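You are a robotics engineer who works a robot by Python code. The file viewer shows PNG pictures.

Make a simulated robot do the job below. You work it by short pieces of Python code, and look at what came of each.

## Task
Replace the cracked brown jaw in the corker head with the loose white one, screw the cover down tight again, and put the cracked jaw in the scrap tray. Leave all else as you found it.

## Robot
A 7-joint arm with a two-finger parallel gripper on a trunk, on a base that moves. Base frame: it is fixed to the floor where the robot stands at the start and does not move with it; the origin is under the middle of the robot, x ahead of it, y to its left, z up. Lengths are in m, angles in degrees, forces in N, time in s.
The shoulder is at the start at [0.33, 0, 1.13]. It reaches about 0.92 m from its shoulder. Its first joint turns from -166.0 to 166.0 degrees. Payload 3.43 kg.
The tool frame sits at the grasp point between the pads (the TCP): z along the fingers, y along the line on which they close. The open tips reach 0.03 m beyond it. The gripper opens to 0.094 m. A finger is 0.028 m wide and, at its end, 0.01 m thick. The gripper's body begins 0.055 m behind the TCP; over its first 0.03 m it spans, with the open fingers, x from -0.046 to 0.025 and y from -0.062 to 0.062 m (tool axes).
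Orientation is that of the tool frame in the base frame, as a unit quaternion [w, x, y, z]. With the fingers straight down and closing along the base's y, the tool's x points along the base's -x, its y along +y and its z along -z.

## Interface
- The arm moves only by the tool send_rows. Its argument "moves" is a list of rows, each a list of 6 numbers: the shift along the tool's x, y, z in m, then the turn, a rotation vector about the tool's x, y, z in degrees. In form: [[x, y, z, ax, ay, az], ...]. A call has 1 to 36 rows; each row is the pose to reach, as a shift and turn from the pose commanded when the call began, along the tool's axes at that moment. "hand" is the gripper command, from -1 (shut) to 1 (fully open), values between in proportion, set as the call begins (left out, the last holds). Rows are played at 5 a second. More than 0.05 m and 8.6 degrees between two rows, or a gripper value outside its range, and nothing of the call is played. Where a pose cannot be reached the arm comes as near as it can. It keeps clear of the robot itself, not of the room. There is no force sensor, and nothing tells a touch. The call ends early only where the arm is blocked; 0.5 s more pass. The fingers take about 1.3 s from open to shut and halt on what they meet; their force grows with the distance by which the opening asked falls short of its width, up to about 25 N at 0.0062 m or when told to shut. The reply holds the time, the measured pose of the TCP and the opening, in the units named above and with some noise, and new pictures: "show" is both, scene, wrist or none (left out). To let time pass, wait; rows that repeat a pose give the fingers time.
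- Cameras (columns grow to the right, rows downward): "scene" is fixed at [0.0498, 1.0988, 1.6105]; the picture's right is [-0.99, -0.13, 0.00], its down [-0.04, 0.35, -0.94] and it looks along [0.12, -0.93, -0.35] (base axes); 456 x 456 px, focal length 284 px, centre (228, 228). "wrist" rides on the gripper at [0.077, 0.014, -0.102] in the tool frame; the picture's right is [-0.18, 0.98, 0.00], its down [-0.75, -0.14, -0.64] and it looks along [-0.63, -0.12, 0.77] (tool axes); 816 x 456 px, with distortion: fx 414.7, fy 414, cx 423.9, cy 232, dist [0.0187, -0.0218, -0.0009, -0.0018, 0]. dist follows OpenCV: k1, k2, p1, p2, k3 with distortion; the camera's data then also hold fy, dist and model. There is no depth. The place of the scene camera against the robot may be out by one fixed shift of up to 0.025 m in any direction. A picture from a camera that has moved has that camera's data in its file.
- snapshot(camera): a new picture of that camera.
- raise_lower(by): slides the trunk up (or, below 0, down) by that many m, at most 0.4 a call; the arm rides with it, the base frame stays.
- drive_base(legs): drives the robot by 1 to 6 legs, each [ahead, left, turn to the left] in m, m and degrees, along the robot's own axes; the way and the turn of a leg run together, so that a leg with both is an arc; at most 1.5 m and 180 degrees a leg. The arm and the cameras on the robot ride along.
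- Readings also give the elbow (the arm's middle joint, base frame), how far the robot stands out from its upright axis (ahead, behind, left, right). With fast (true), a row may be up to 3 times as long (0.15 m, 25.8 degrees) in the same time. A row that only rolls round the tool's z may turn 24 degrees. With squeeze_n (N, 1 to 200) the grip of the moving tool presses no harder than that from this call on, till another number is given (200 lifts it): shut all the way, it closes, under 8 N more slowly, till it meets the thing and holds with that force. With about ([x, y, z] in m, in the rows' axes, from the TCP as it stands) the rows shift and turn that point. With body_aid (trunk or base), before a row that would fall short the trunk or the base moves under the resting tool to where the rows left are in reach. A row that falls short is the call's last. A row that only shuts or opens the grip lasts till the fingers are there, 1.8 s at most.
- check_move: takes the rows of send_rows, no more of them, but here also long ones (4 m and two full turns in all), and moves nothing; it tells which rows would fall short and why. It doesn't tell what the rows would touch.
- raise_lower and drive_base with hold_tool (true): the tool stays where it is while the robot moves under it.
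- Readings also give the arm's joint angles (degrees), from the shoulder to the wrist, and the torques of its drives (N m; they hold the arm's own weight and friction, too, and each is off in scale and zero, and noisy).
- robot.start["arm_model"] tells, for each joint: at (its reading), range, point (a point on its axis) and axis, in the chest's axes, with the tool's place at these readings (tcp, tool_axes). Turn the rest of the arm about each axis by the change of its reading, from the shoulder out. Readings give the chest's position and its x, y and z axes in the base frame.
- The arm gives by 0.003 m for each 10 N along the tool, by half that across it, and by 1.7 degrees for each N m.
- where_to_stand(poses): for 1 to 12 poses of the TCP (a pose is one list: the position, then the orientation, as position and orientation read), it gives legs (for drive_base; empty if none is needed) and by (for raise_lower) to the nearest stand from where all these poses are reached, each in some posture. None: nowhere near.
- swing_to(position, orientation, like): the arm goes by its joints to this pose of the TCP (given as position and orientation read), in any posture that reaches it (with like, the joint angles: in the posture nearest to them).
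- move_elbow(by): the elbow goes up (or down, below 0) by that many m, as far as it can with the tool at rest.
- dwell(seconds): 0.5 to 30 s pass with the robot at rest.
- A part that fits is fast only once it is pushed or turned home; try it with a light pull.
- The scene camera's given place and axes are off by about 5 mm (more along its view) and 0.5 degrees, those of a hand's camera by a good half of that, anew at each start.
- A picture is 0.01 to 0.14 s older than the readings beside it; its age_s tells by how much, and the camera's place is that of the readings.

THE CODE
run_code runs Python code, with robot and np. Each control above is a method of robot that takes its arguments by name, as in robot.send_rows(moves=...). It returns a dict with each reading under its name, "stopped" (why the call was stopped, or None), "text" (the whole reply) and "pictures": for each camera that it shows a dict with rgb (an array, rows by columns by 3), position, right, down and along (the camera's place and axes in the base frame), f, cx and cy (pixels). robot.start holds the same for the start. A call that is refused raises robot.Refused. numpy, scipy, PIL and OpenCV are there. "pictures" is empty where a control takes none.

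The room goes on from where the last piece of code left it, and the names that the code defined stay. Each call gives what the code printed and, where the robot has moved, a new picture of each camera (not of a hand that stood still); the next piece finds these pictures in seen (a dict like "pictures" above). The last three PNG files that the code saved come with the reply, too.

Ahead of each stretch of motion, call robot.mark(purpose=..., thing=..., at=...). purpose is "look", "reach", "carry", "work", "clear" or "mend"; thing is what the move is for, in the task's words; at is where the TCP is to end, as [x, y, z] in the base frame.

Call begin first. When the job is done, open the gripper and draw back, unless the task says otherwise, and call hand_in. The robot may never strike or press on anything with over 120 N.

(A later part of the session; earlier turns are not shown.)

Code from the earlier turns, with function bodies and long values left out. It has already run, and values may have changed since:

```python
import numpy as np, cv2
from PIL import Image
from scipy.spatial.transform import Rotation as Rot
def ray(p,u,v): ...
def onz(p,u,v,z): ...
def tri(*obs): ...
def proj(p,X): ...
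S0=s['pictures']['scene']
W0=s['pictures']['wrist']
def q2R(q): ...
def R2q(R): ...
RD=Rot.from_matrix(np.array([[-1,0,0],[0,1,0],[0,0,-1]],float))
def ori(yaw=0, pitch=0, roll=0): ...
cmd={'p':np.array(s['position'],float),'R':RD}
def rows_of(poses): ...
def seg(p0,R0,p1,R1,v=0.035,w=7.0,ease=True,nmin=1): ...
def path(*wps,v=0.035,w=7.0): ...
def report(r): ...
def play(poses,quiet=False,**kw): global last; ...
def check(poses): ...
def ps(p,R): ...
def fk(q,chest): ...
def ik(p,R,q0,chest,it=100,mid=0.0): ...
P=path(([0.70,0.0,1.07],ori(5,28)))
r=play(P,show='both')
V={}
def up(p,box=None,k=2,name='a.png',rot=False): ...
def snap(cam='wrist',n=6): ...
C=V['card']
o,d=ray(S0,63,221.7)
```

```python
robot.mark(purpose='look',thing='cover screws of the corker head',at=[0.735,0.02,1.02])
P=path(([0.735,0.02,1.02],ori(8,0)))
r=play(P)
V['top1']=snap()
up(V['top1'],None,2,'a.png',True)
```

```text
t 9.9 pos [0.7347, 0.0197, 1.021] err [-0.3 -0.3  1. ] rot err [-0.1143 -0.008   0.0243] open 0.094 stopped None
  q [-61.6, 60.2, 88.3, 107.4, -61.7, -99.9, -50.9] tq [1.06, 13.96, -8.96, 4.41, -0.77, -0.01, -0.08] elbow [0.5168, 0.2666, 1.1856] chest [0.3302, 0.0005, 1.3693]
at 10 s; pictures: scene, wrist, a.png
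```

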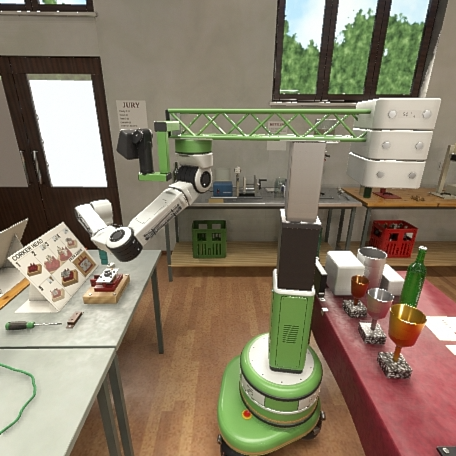

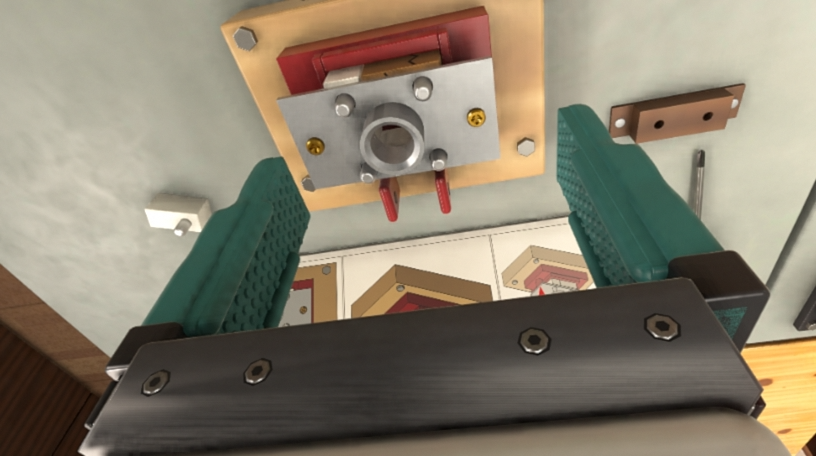

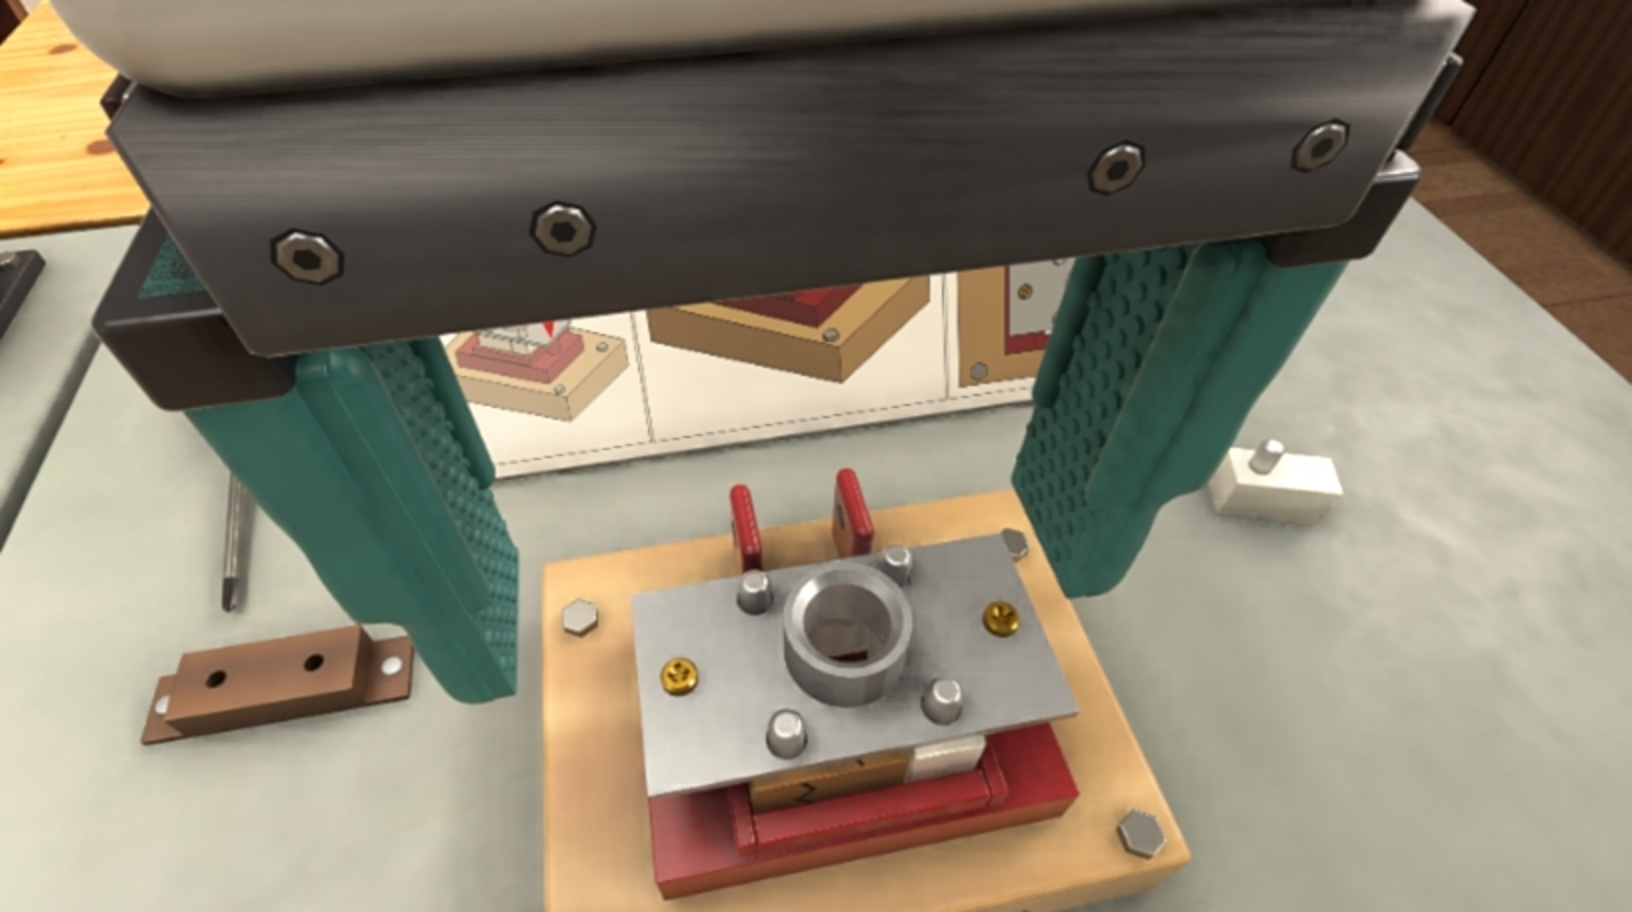

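```python
from PIL import ImageDraw
def zoom(p,box,k=6,name='a.png',marks=None,step=10):
    im=p['rgb'][box[1]:box[3],box[0]:box[2]]
    I=Image.fromarray(im).resize((int(im.shape[1]*k),int(im.shape[0]*k)),Image.BICUBIC);D=ImageDraw.Draw(I)
    f=lambda u,v:((u-box[0]+0.5)*k,(v-box[1]+0.5)*k)
    for u in range(-(-box[0]//step)*step,box[2],step):
        x,_=f(u,0);D.line([x,0,x,8],fill=(0,0,255));D.text((x+2,8),str(u),fill=(0,0,255))
    for v in range(-(-box[1]//step)*step,box[3],step):
        _,y=f(0,v);D.line([0,y,8,y],fill=(0,0,255));D.text((10,y-4),str(v),fill=(0,0,255))
    if marks is not None:
        for u,v in np.atleast_2d(marks):
            x,y=f(u,v);D.line([x-5,y,x+5,y],fill=(0,255,255));D.line([x,y-5,x,y+5],fill=(0,255,255))
    I.save(name)
T=V['top1']
zoom(T,(260,0,550,230),5,'a.png')
zoom(T,(600,70,760,230),8,'b.png')
zoom(V['card'],(270,0,560,100),5,'c.png')
```

```text
at 10 s; pictures: a.png, b.png, c.png
```

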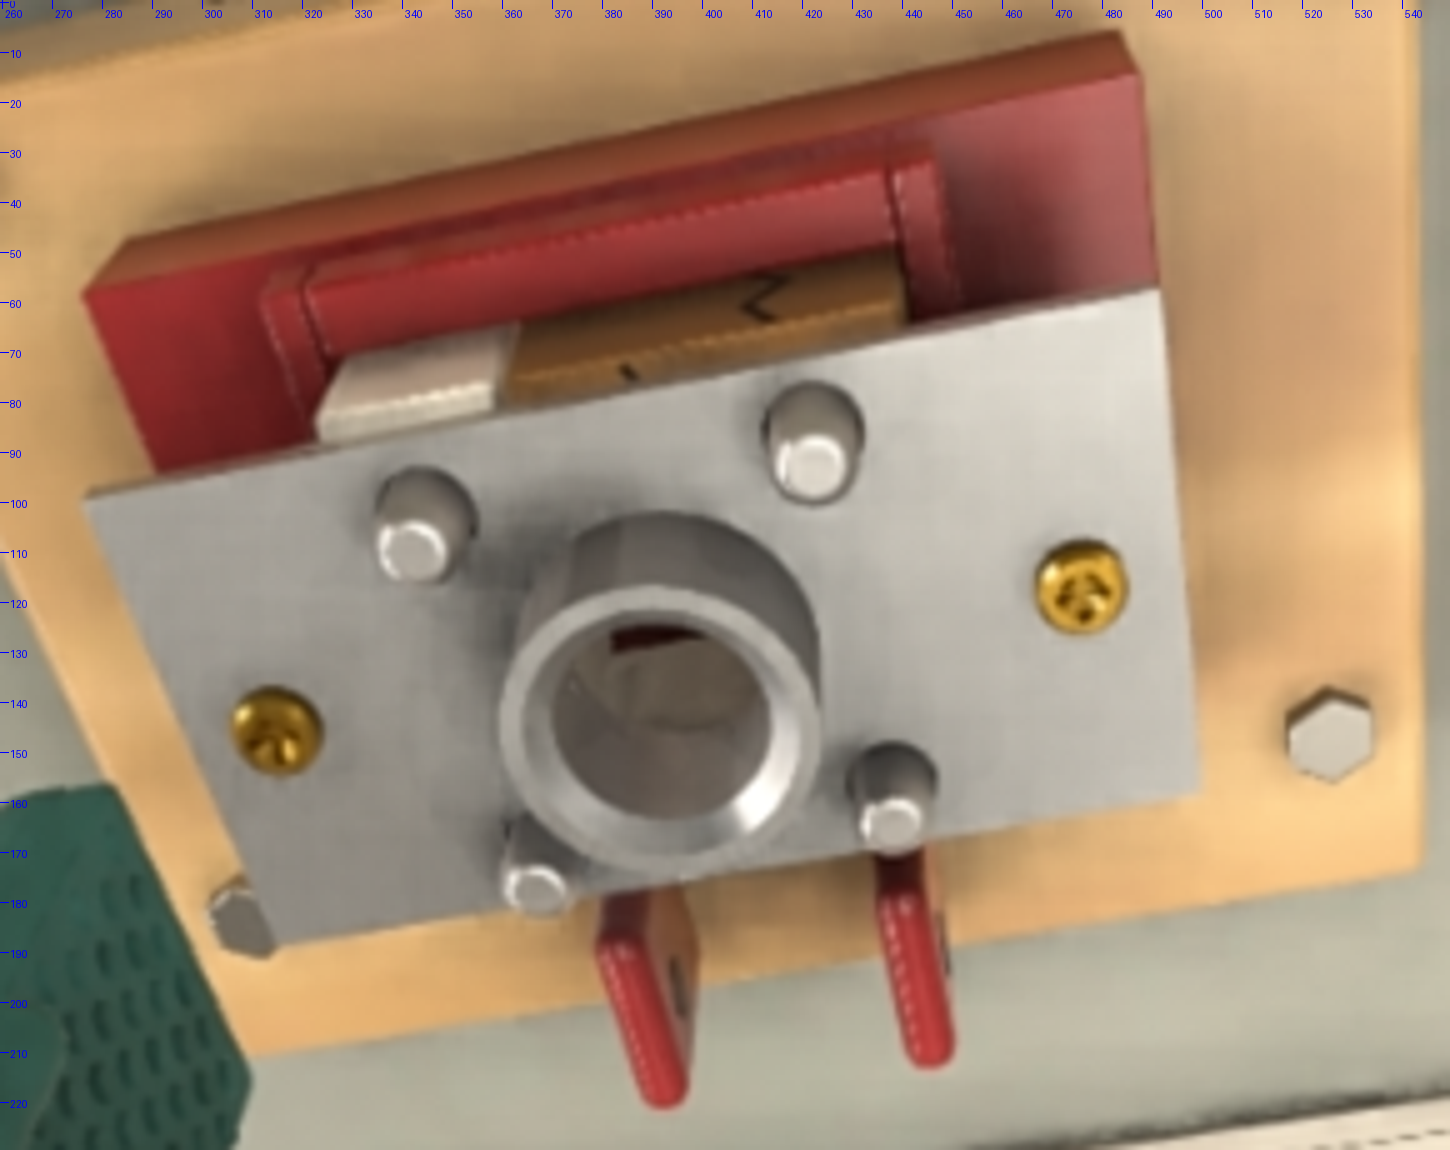

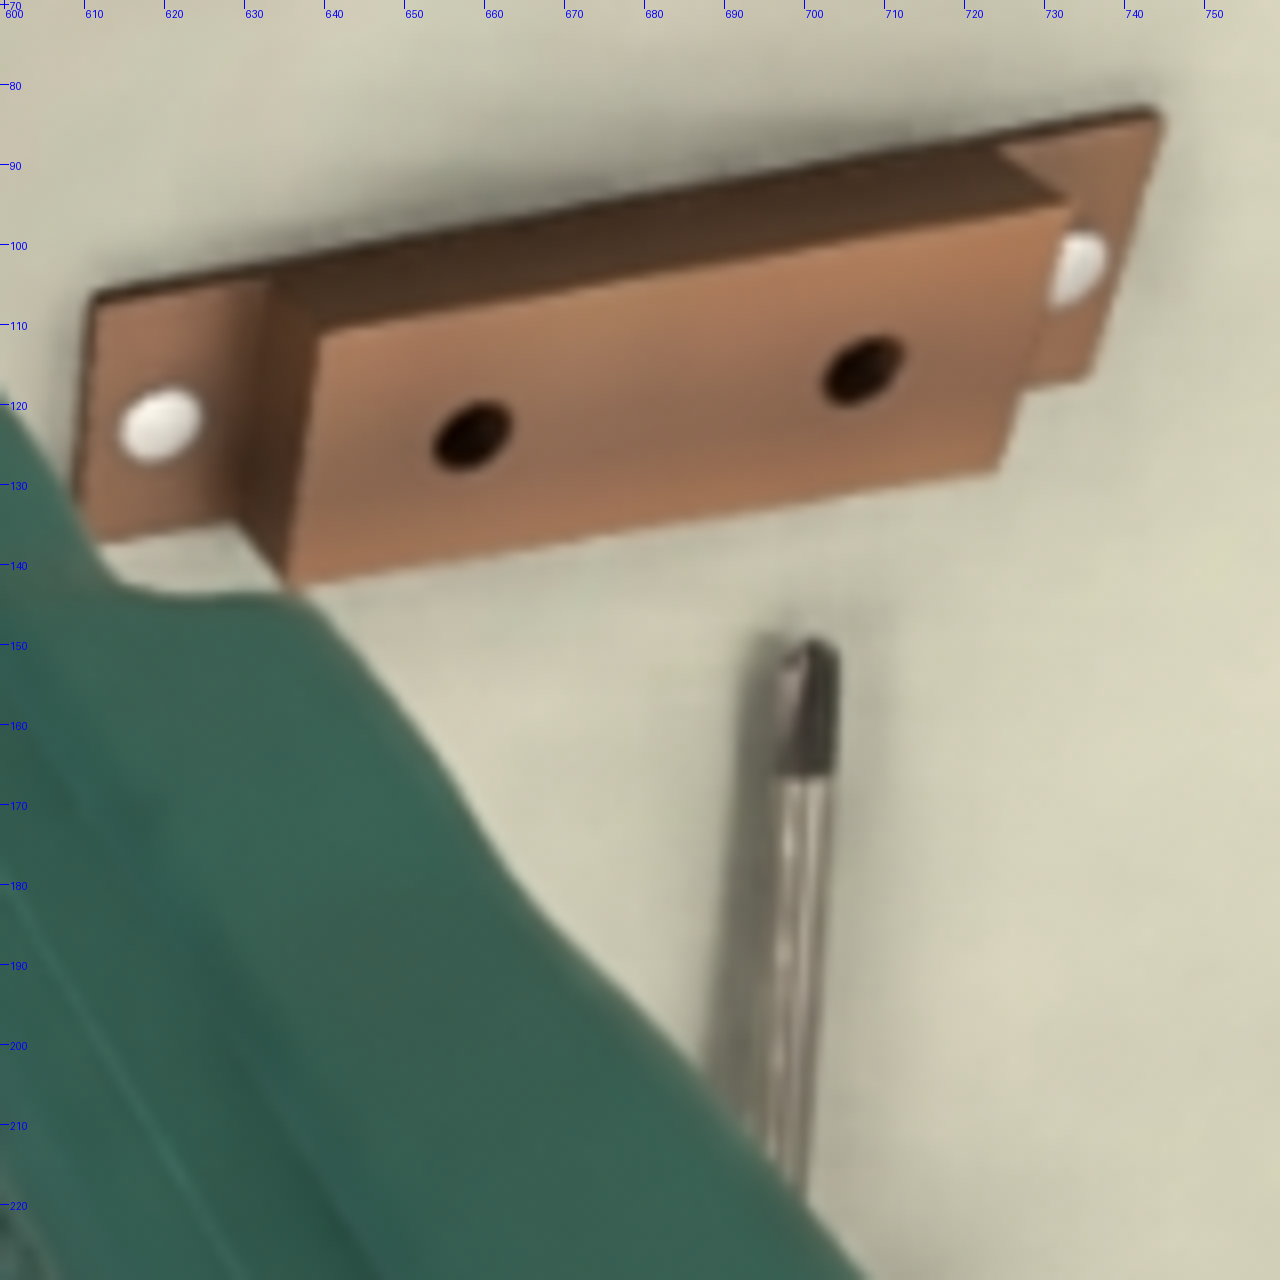

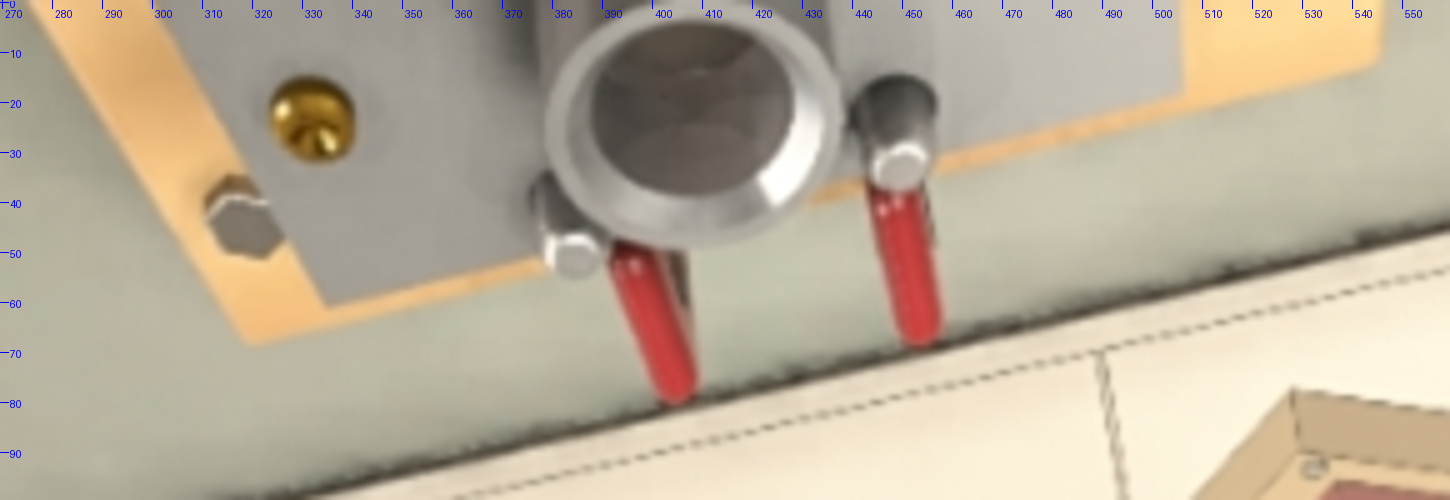

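```python
def zc(box,k,x,y): return (box[0]+x/k-0.5, box[1]+y/k-0.5)
C=V['card']
bT=(260,0);bC=(270,0)
pairs=dict(screwR=((277,742),(314,132)),pinFR=((535,888),(574,257)),pinFL=((890,820),(899,166)),collar=((660,728),(694,122)),covFR=((276,947),(327,308)),covFL=((1202,794),(1185,93)),boardFR=((247,1058),(250,346)),boardFL=((1422,868),(1381,66)),earR=((664,1108),(676,403)),earL=((931,1068),(920,345)))
for n,(a,b) in pairs.items():
    print(n,*tri((T,*zc(bT,5,*a)),(C,*zc(bC,5,*b))))
zoom(T,(130,180,230,250),10,'a.png');zoom(C,(140,45,240,115),10,'b.png')
zoom(C,(630,0,730,140),8,'c.png')
print(T['position'],C['position'])
```

```text
screwR [ 0.7762 -0.048   0.8978] [0.00020200508037288454, 0.00020200508037291492]
pinFR [ 0.7918 -0.0179  0.9077] [0.00013176028483246924, 0.00013176028483243403]
pinFL [0.7847 0.0254 0.9068] [0.00010332407802063803, 0.00010332407802060009]
collar [0.7671 0.0002 0.9149] [5.750329824458543e-05, 5.7503298244561014e-05]
covFR [ 0.8067 -0.055   0.8958] [1.2177970125707384e-06, 1.2177970124250896e-06]
covFL [0.7895 0.0644 0.8952] [2.983756443567967e-06, 2.9837564436475654e-06]
boardFR [ 0.8644 -0.0838  0.8425] [0.0006130373848391288, 0.0006130373848390381]
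boardFL [0.8321 0.108  0.8472] [7.156644831005031e-05, 7.156644831010299e-05]
earR [ 0.8434 -0.0086  0.8863] [0.0004476544096534035, 0.0004476544096534201]
earL [0.838  0.0302 0.886 ] [0.0003360418446020748, 0.00033604184460211484]
[0.6573 0.0234 1.1219] [0.585  0.0043 1.1243]
at 10 s; pictures: a.png, b.png, c.png
```

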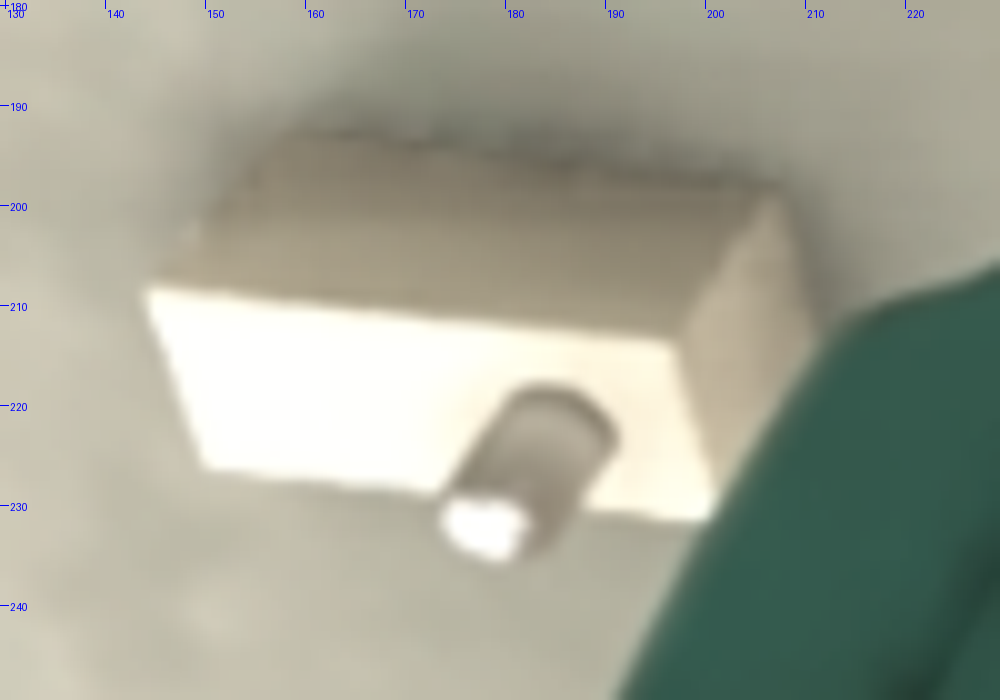

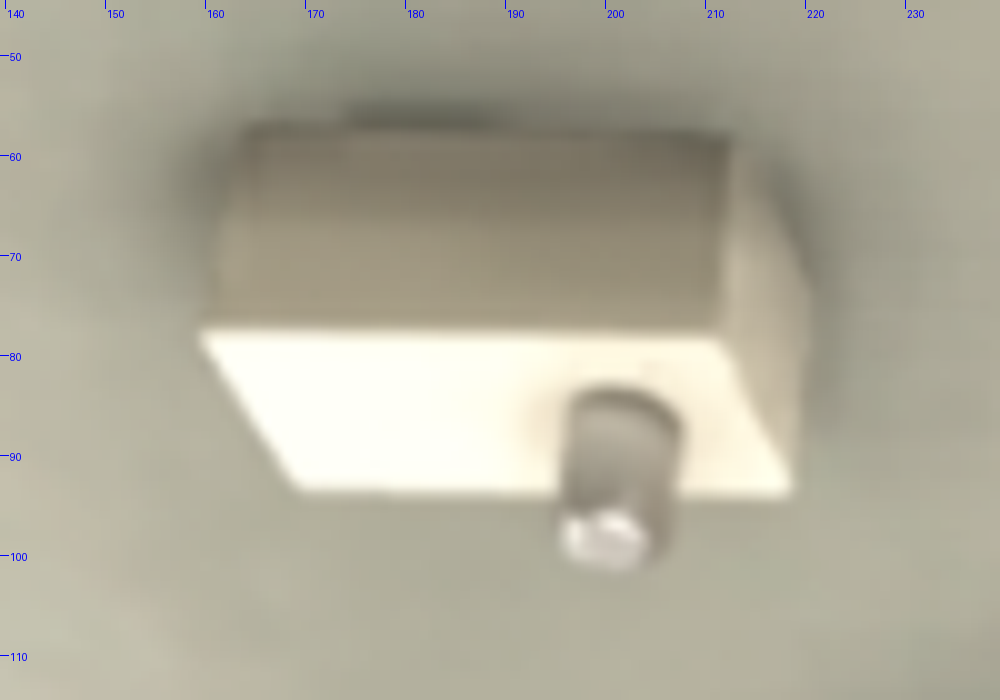

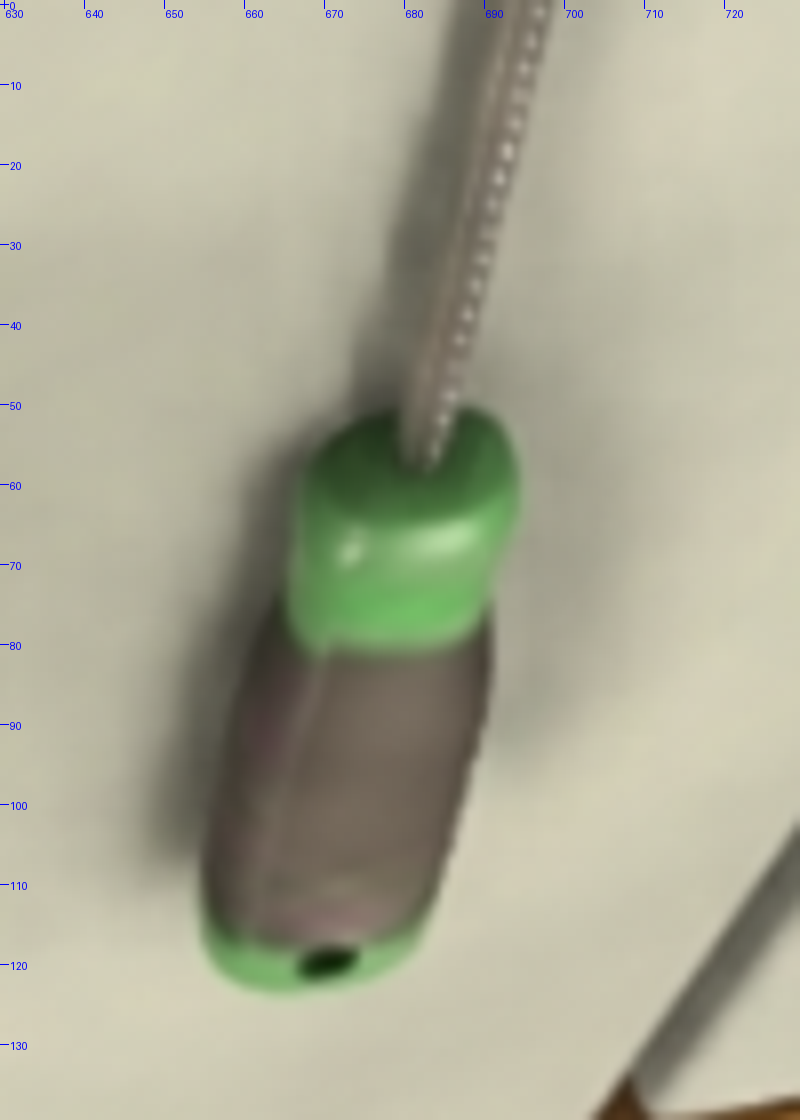

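```python
bT2=(130,180);bC2=(140,45)
pairs=dict(topNR=((145,288),(199,331)),topNL=((677,343),(720,341)),topFR=((205,467),(298,489)),topFL=((712,521),(796,497)),botNR=((283,131),(245,124)),botNL=((779,184),(733,134)),pin=((484,527),(603,541)))
J={}
for n,(a,b) in pairs.items():
    J[n],e=tri((T,*zc(bT2,10,*a)),(C,*zc(bC2,10,*b)));print(n,J[n],e)
print(np.linalg.norm(J['topNR']-J['topNL']),np.linalg.norm(J['topNR']-J['topFR']))
zc0=0.8955
for n,a in dict(covNR=(84,500),covNL=(1160,291),covFR=(276,947),covFL=(1202,794),holeNR=(425,520),holeNL=(813,434),holeFL=(892,782)).items():
    print(n,onz(T,*zc(bT,5,*a),zc0))
for n,a in dict(sR=(277,738),sL=(1082,592)).items():
    print(n,onz(T,*zc(bT,5,*a),0.8985))
for n,a in dict(pNR=(412,550),pNL=(813,462),pFR=(535,888),pFL=(890,820)).items():
    print(n,onz(T,*zc(bT,5,*a),0.9072))
for zt in (0.81,0.815):
  print('zt',zt)
  for n,a in dict(h1=(472,436),h2=(863,371),c1=(322,336),c2=(1070,203),c3=(997,470),c4=(287,587)).items():
    print(n,onz(T,*zc((600,70),8,*a),zt+0.014))
  print('tip',onz(T,*zc((600,70),8,815,640),zt+0.006),onz(T,*zc((600,70),8,785,1180),zt+0.008))
  print('collar',onz(C,*zc((630,0),8,420,470),zt+0.013),'end',onz(C,*zc((630,0),8,328,962),zt+0.024))
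```

```text
topNR [ 0.8652 -0.2318  0.8289] [0.00039190010920753493, 0.0003919001092073293]
topNL [ 0.8718 -0.1867  0.8309] [0.0006165597441023656, 0.0006165597441025125]
topFR [ 0.8844 -0.235   0.8301] [0.00038097555836553087, 0.0003809755583655357]
topFL [ 0.8899 -0.1894  0.8334] [0.0002740614605568101, 0.0002740614605569053]
botNR [ 0.865  -0.2312  0.8047] [9.921204748256065e-05, 9.921204748251905e-05]
botNL [ 0.8741 -0.1896  0.8033] [0.0005563958103953721, 0.0005563958103953781]
pin [ 0.8817 -0.2022  0.8434] [0.0004234018961301831, 0.00042340189612993074]
0.045604362859582706 0.0194964474482515
covNR [ 0.7464 -0.0635  0.8955]
covNL [0.7289 0.0555 0.8955]
covFR [ 0.8069 -0.0551  0.8955]
covFL [0.7894 0.0643 0.8955]
holeNR [ 0.7503 -0.0258  0.8955]
holeNL [0.7424 0.0184 0.8955]
holeFL [0.786  0.026  0.8955]
sR [ 0.7752 -0.0474  0.8985]
sL [0.7607 0.0482 0.8985]
pNR [ 0.7488 -0.0253  0.9072]
pNL [0.741  0.0185 0.9072]
pFR [ 0.792  -0.0178  0.9072]
pFL [0.7844 0.0255 0.9072]
zt 0.81
h1 [0.8066 0.1967 0.824 ]
h2 [0.8016 0.2318 0.824 ]
c1 [0.7958 0.1794 0.824 ]
c2 [0.7858 0.2446 0.824 ]
c3 [0.8125 0.2488 0.824 ]
c4 [0.8221 0.1835 0.824 ]
tip [0.8351 0.2439 0.816 ] [0.905  0.2658 0.818 ]
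collar [0.9306 0.2712 0.823 ] end [1.0223 0.2989 0.834 ]
zt 0.815
h1 [0.8041 0.1938 0.829 ]
h2 [0.7992 0.2283 0.829 ]
c1 [0.7935 0.1768 0.829 ]
c2 [0.7836 0.2408 0.829 ]
c3 [0.8099 0.245  0.829 ]
c4 [0.8193 0.1808 0.829 ]
tip [0.8322 0.2403 0.821 ] [0.901  0.2619 0.823 ]
collar [0.9249 0.2668 0.828 ] end [1.0148 0.2938 0.839 ]
at 10 s; pictures: none, as the robot has not moved
```

```python
zt=0.805
zoom(C,(170,170,260,240),10,'a.png');zoom(C,(690,30,816,200),7,'b.png')
print('tray',onz(C,186,200,zt),onz(C,235,190,zt),onz(C,183,219,zt+0.03),onz(C,205,229,zt+0.03))
print('table right edge',onz(C,0,122,zt),onz(C,175,215,zt))
print('gap',onz(C,803,0,zt),onz(C,708,141,zt),'far edge',onz(C,630,153,zt))
print('black plate',onz(C,757,125,zt),onz(C,816,50,zt))
print('front edge',onz(W0,421,193,zt),onz(W0,0,320,zt),onz(W0,816,88,zt))
print('card corners',onz(C,816-437/2,456-836/2,zt),onz(C,816-1188/2,456-660/2,zt))
for n,(u,v) in dict(frontcorner=(115.5,347.7),rightcorner=(160,250),foot1=(15,312.5),foot2=(30,300.7),cardL=(59.3,312),cardR=(98.8,265.5),sd_end=(5.4,326),sdtip=(62,323.5)).items(): print(n,onz(S0,u,v,zt))
sc=snap('scene');zoom(sc,(0,190,200,400),6,'c.png')
```

```text
tray [ 1.1279 -0.373   0.805 ] [ 1.1151 -0.2905  0.805 ] [ 1.1315 -0.3759  0.835 ] [ 1.1737 -0.3665  0.835 ]
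table right edge [ 0.9188 -0.4513  0.805 ] [ 1.1713 -0.4181  0.805 ]
gap [0.8902 0.3739 0.805 ] [1.1329 0.4145 0.805 ] far edge [1.1412 0.3034 0.805 ]
black plate [1.1044 0.4678 0.805 ] [0.9624 0.4421 0.805 ]
front edge [0.5543 0.3413 0.805 ] [ 0.6523 -0.2417  0.805 ] [0.5103 0.6889 0.805 ]
card corners [0.9077 0.1826 0.805 ] [ 0.97   -0.2324  0.805 ]
frontcorner [0.5813 0.311  0.805 ]
rightcorner [ 0.7186 -0.5511  0.805 ]
foot1 [1.1341 0.1684 0.805 ]
foot2 [1.1366 0.0784 0.805 ]
cardL [0.9391 0.1398 0.805 ]
cardR [ 1.0042 -0.2955  0.805 ]
sd_end [1.1001 0.2546 0.805 ]
sdtip [0.875  0.2098 0.805 ]
at 10 s; pictures: a.png, b.png, c.png
```

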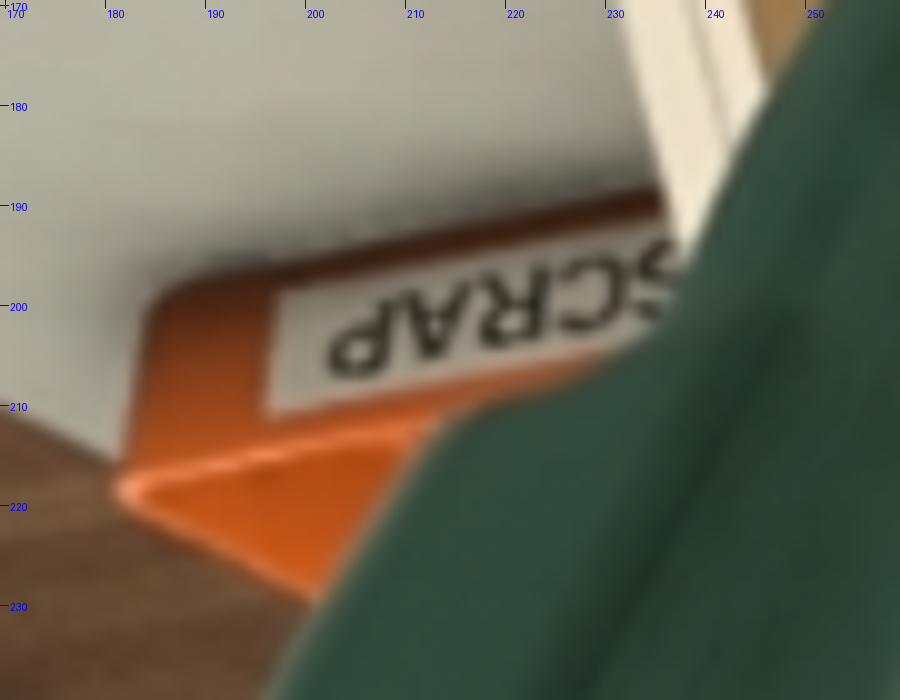

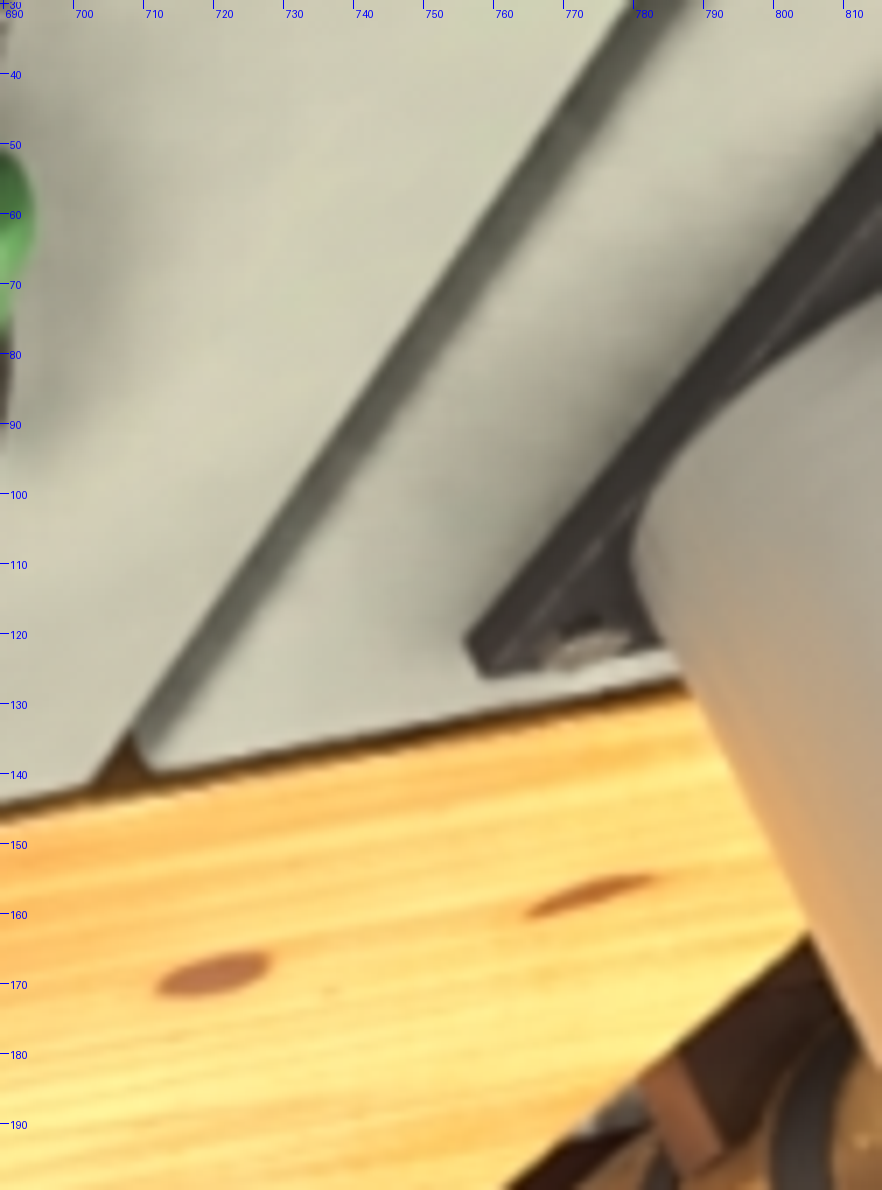

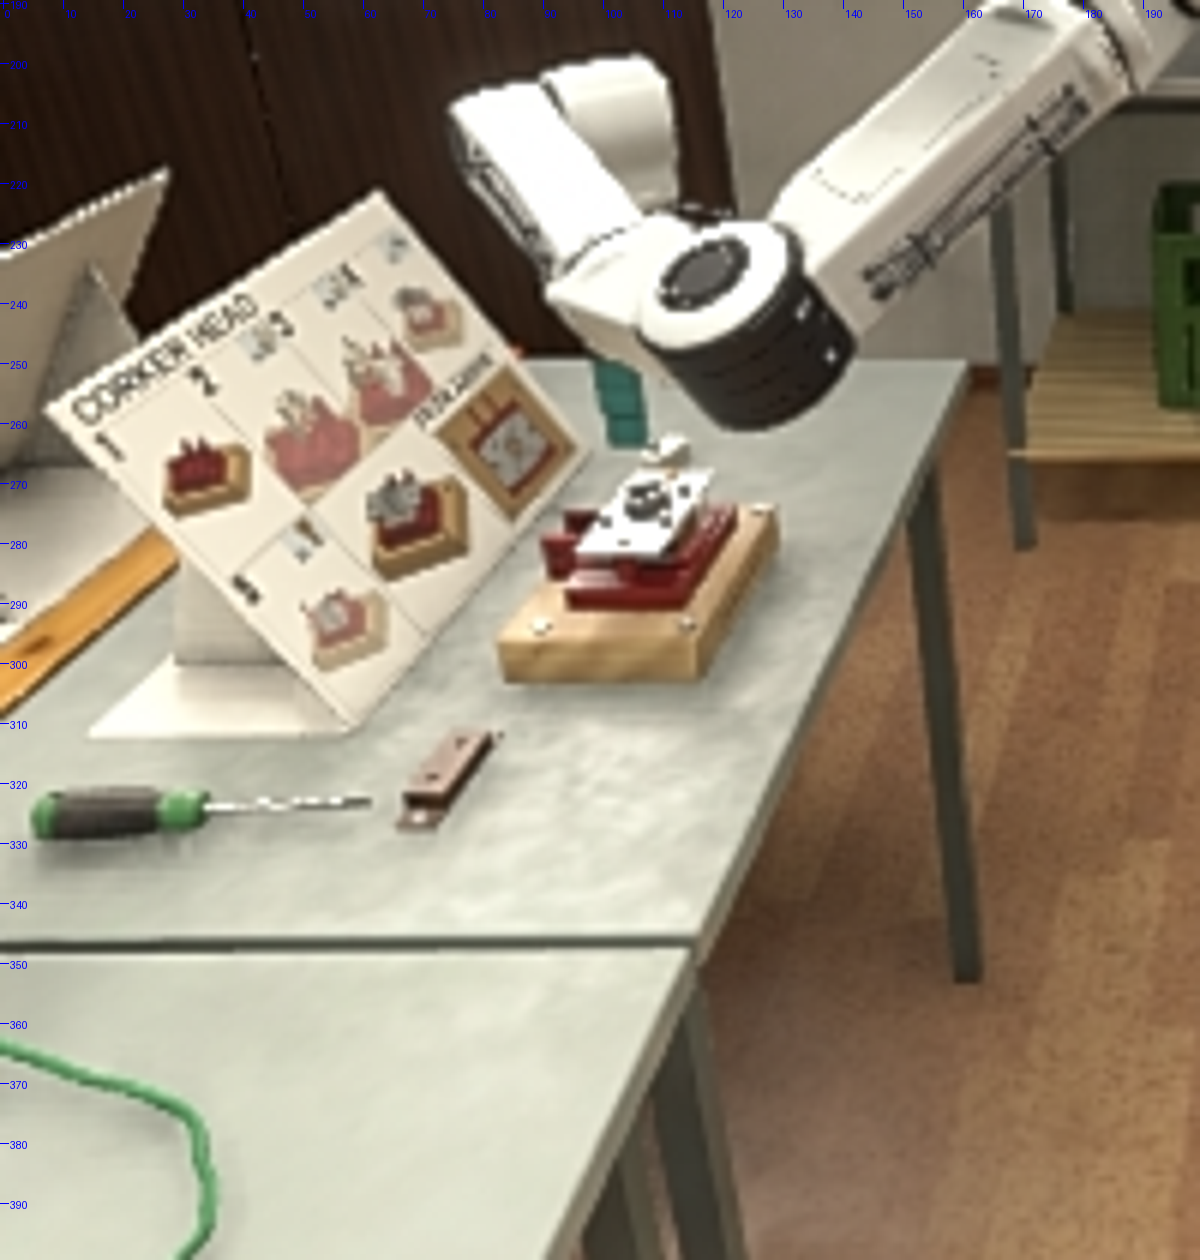

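```python
def chk(p,R,via=()):
    r=robot.check_move(moves=rows_of(list(via)+[(np.array(p),R)]));return r['text'][:150]
for dx,dy in [(0,0),(0.08,0),(0.14,0),(0.14,0.1),(0.10,0.15)]:
    print('base',dx,dy)
    for z in (1.07,1.11,1.15):
        print('  screwL z',z,chk([0.761-dx,0.048-dy,z],ori(8)))
    print('  screwR 1.11',chk([0.775-dx,-0.048-dy,1.11],ori(8)))
    print('  driver',chk([0.99-dx,0.29-dy,0.837],ori(17)))
    print('  jaw',chk([0.878-dx,-0.21-dy,0.84],ori(0)))
```

```text
base 0 0
  screwL z 1.07 every row is in reach
  screwL z 1.11 every row is in reach
  screwL z 1.15 every row is in reach
  screwR 1.11 every row is in reach
  driver would fall short: row 1 (row 1: joint 4 at its end (1 is at the shoulder); short by 0.098 m and 2.0 degrees; no clear posture reaches the last pose fr
  jaw every row is in reach
base 0.08 0
  screwL z 1.07 every row is in reach
  screwL z 1.11 every row is in reach
  screwL z 1.15 every row is in reach
  screwR 1.11 every row is in reach
  driver would fall short: row 1 (row 1: the arm is stretched; short by 0.026 m and 1.0 degrees; the last pose is in reach with the trunk moved by -0.05 m; wit
  jaw every row is in reach
base 0.14 0
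  screwL z 1.07 every row is in reach
  screwL z 1.11 every row is in reach
  screwL z 1.15 every row is in reach
  screwR 1.11 every row is in reach
  driver every row is in reach
  jaw every row is in reach
base 0.14 0.1
  screwL z 1.07 every row is in reach
  screwL z 1.11 every row is in reach
  screwL z 1.15 every row is in reach
  screwR 1.11 every row is in reach
  driver every row is in reach
  jaw every row is in reach
base 0.1 0.15
  screwL z 1.07 every row is in reach
  screwL z 1.11 every row is in reach
  screwL z 1.15 every row is in reach
  screwR 1.11 every row is in reach
  driver every row is in reach
  jaw every row is in reach
at 10 s; pictures: scene, wrist
```

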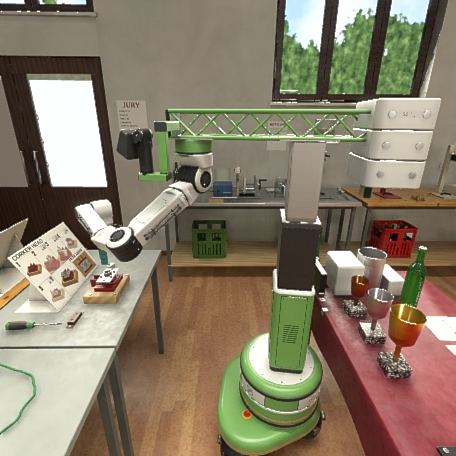

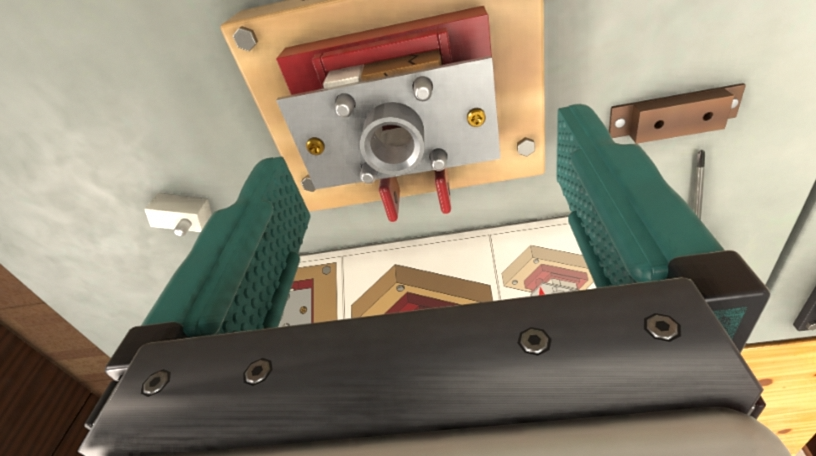

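```python
robot.mark(purpose='reach',thing='screwdriver',at=[0.96,0.28,0.96])
r=play(path(([0.805,0.275,0.96],ori(17,0))),hand=0.6)
V['rest1']=snap()
def sync(r):
    cmd['p']=np.array(r['position'],float);cmd['R']=q2R(r['orientation'])
r=robot.drive_base(legs=[[0.15,0,0]]);last=r;print(r['text'])
V['sd1']=snap()
up(V['rest1'],None,2,'a.png',True);up(V['sd1'],None,2,'b.png',True)
```

```text
t 12.2 pos [0.8056, 0.2757, 0.9599] err [ 0.6  0.7 -0.1] rot err [ 0.0169 -0.1134 -0.2049] open 0.075 stopped None
  q [-70.3, 63.5, 84.6, 69.5, -63.2, -85.5, -15.8] tq [0.68, 20.74, -9.21, 3.88, -0.77, -0.1, -0.1] elbow [0.4781, 0.3009, 1.207] chest [0.3304, 0.0005, 1.3693]
clock: 14.2
position: [0.9478, 0.278, 0.9604]
orientation: [0.002, -0.147, 0.989, 0.001]
opening: 0.075
joint angles: [-70.4, 63.5, 84.6, 69.7, -63.1, -85.5, -15.9]
joint torques: [1.37, 19.49, -9.09, 3.64, -0.86, -0.09, -0.04]
elbow: [0.6179, 0.3033, 1.2084]
trunk travel left (down, up): [-0.565, 0.045]
robot x, y, heading: [0.1446, -0.0007, 0.1]
stands out: [0.854, 0.449, 0.404, 0.29]
chest position: [0.4737, -0.0003, 1.3693]
chest axes: [[1.0, 0.0014, -0.0004], [-0.0014, 1.0, -0.0001], [0.0004, 0.0001, 1.0]]
at 14 s; pictures: scene, wrist, a.png, b.png
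```

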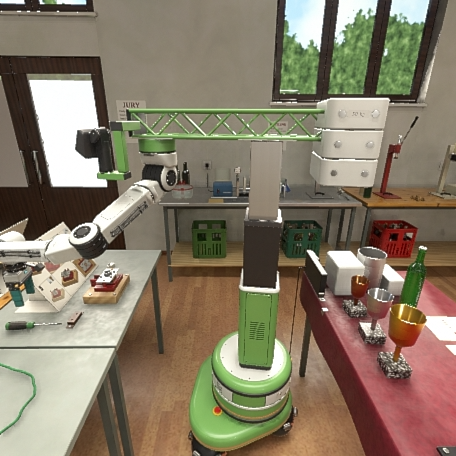

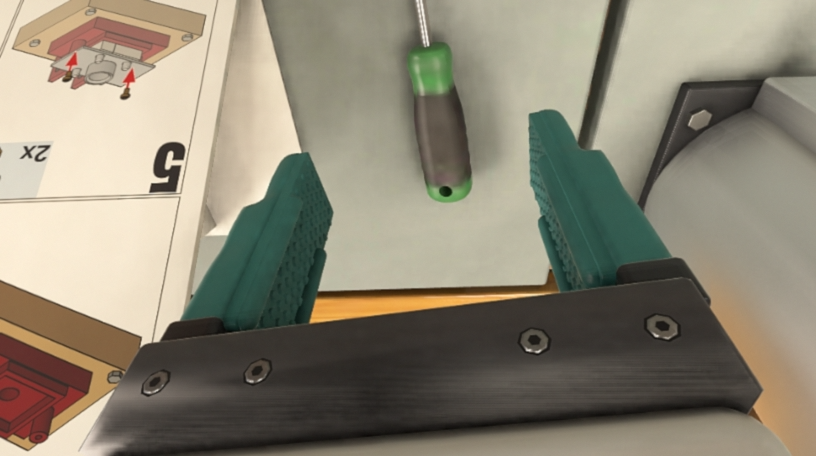

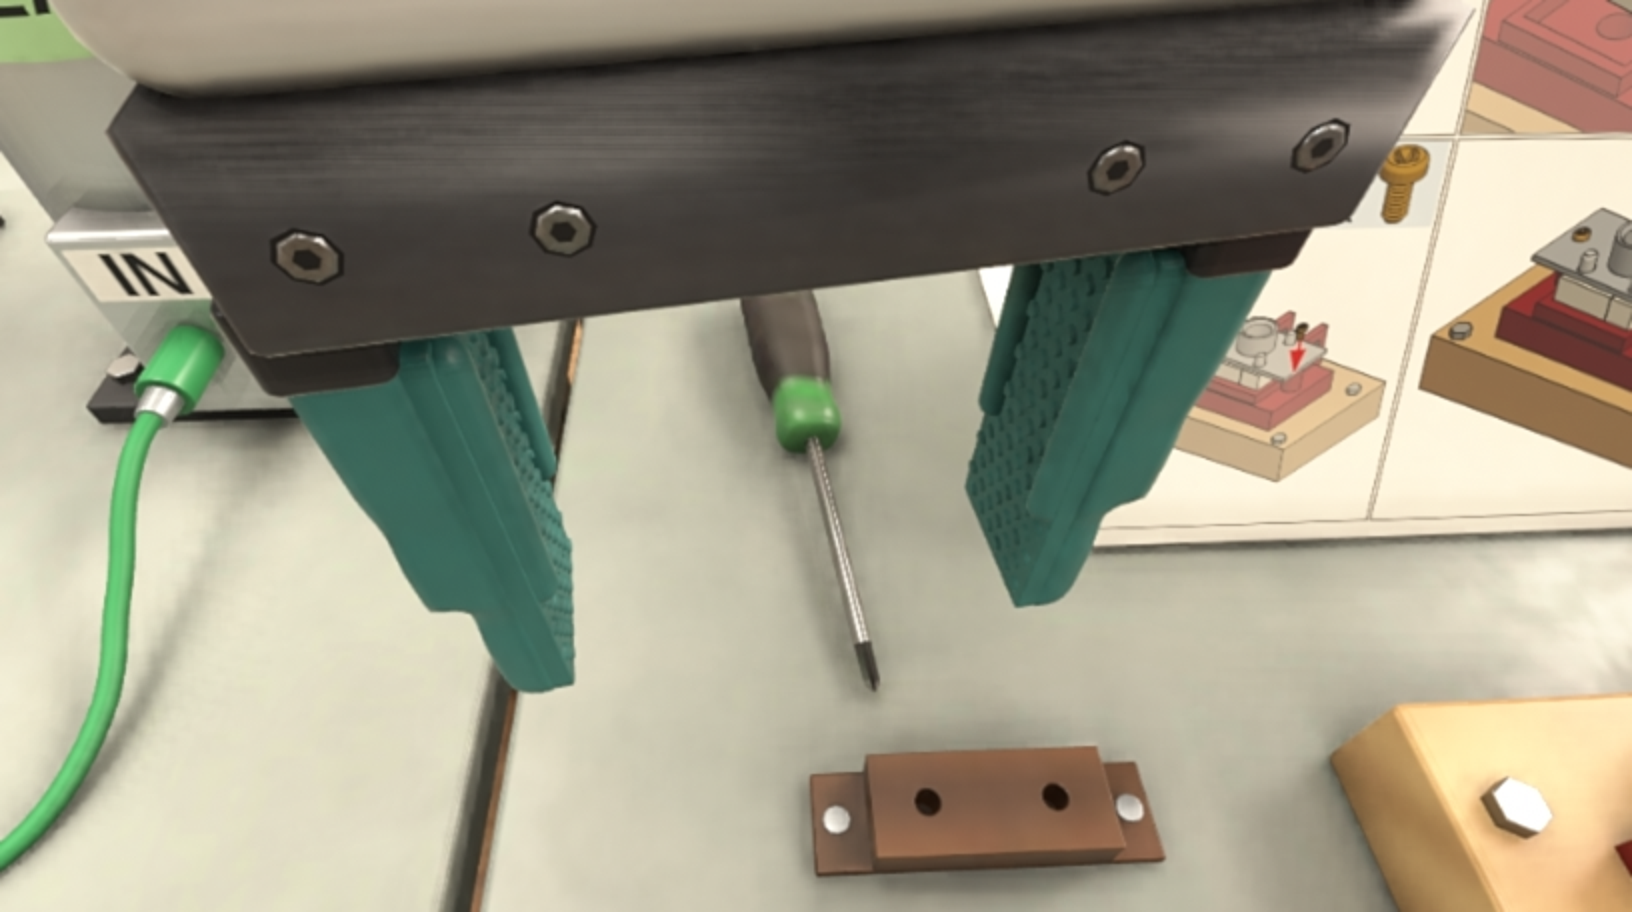

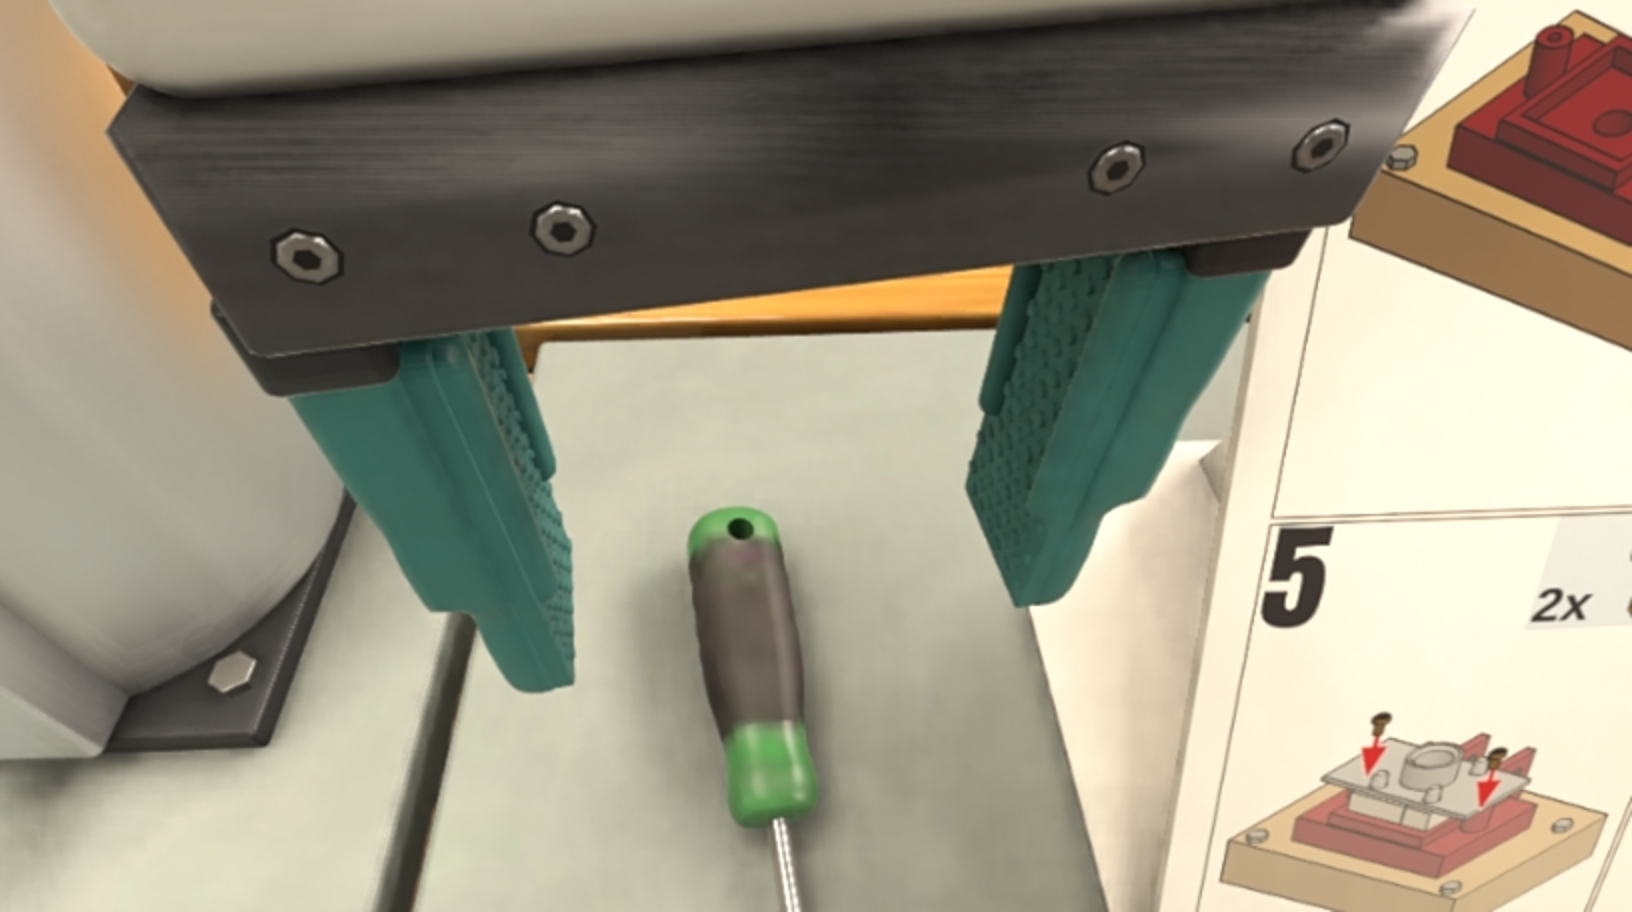

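```python
def meas(n=20):
    rs=[robot.snapshot(camera='scene') for i in range(n)]
    P=np.array([r['position'] for r in rs]);Rm=Rot.concatenate([q2R(r['orientation']) for r in rs]).mean()
    return P.mean(0),Rm,np.mean([r['opening'] for r in rs]),P.std(0),np.mean([r['joint torques'] for r in rs],0)
print(robot.snapshot(camera='scene').keys())
A=V['rest1'];B=V['sd1']
zoom(A,(350,10,480,320),4,'a.png');zoom(B,(390,0,490,215),6,'b.png');zoom(A,(220,5,420,130),7,'c.png')
print(A['position'],B['position'])
try:
    m=meas();print(m[0],m[3],(m[1]*RD.inv()).as_euler('zyx',degrees=True))
except Exception as e: print(e)
```

```text
dict_keys(['stopped', 'text', 'taken', 'pictures'])
[0.7277 0.2677 1.0609] [0.8694 0.2698 1.0622]
'position'
at 14 s; pictures: a.png, b.png, c.png
```

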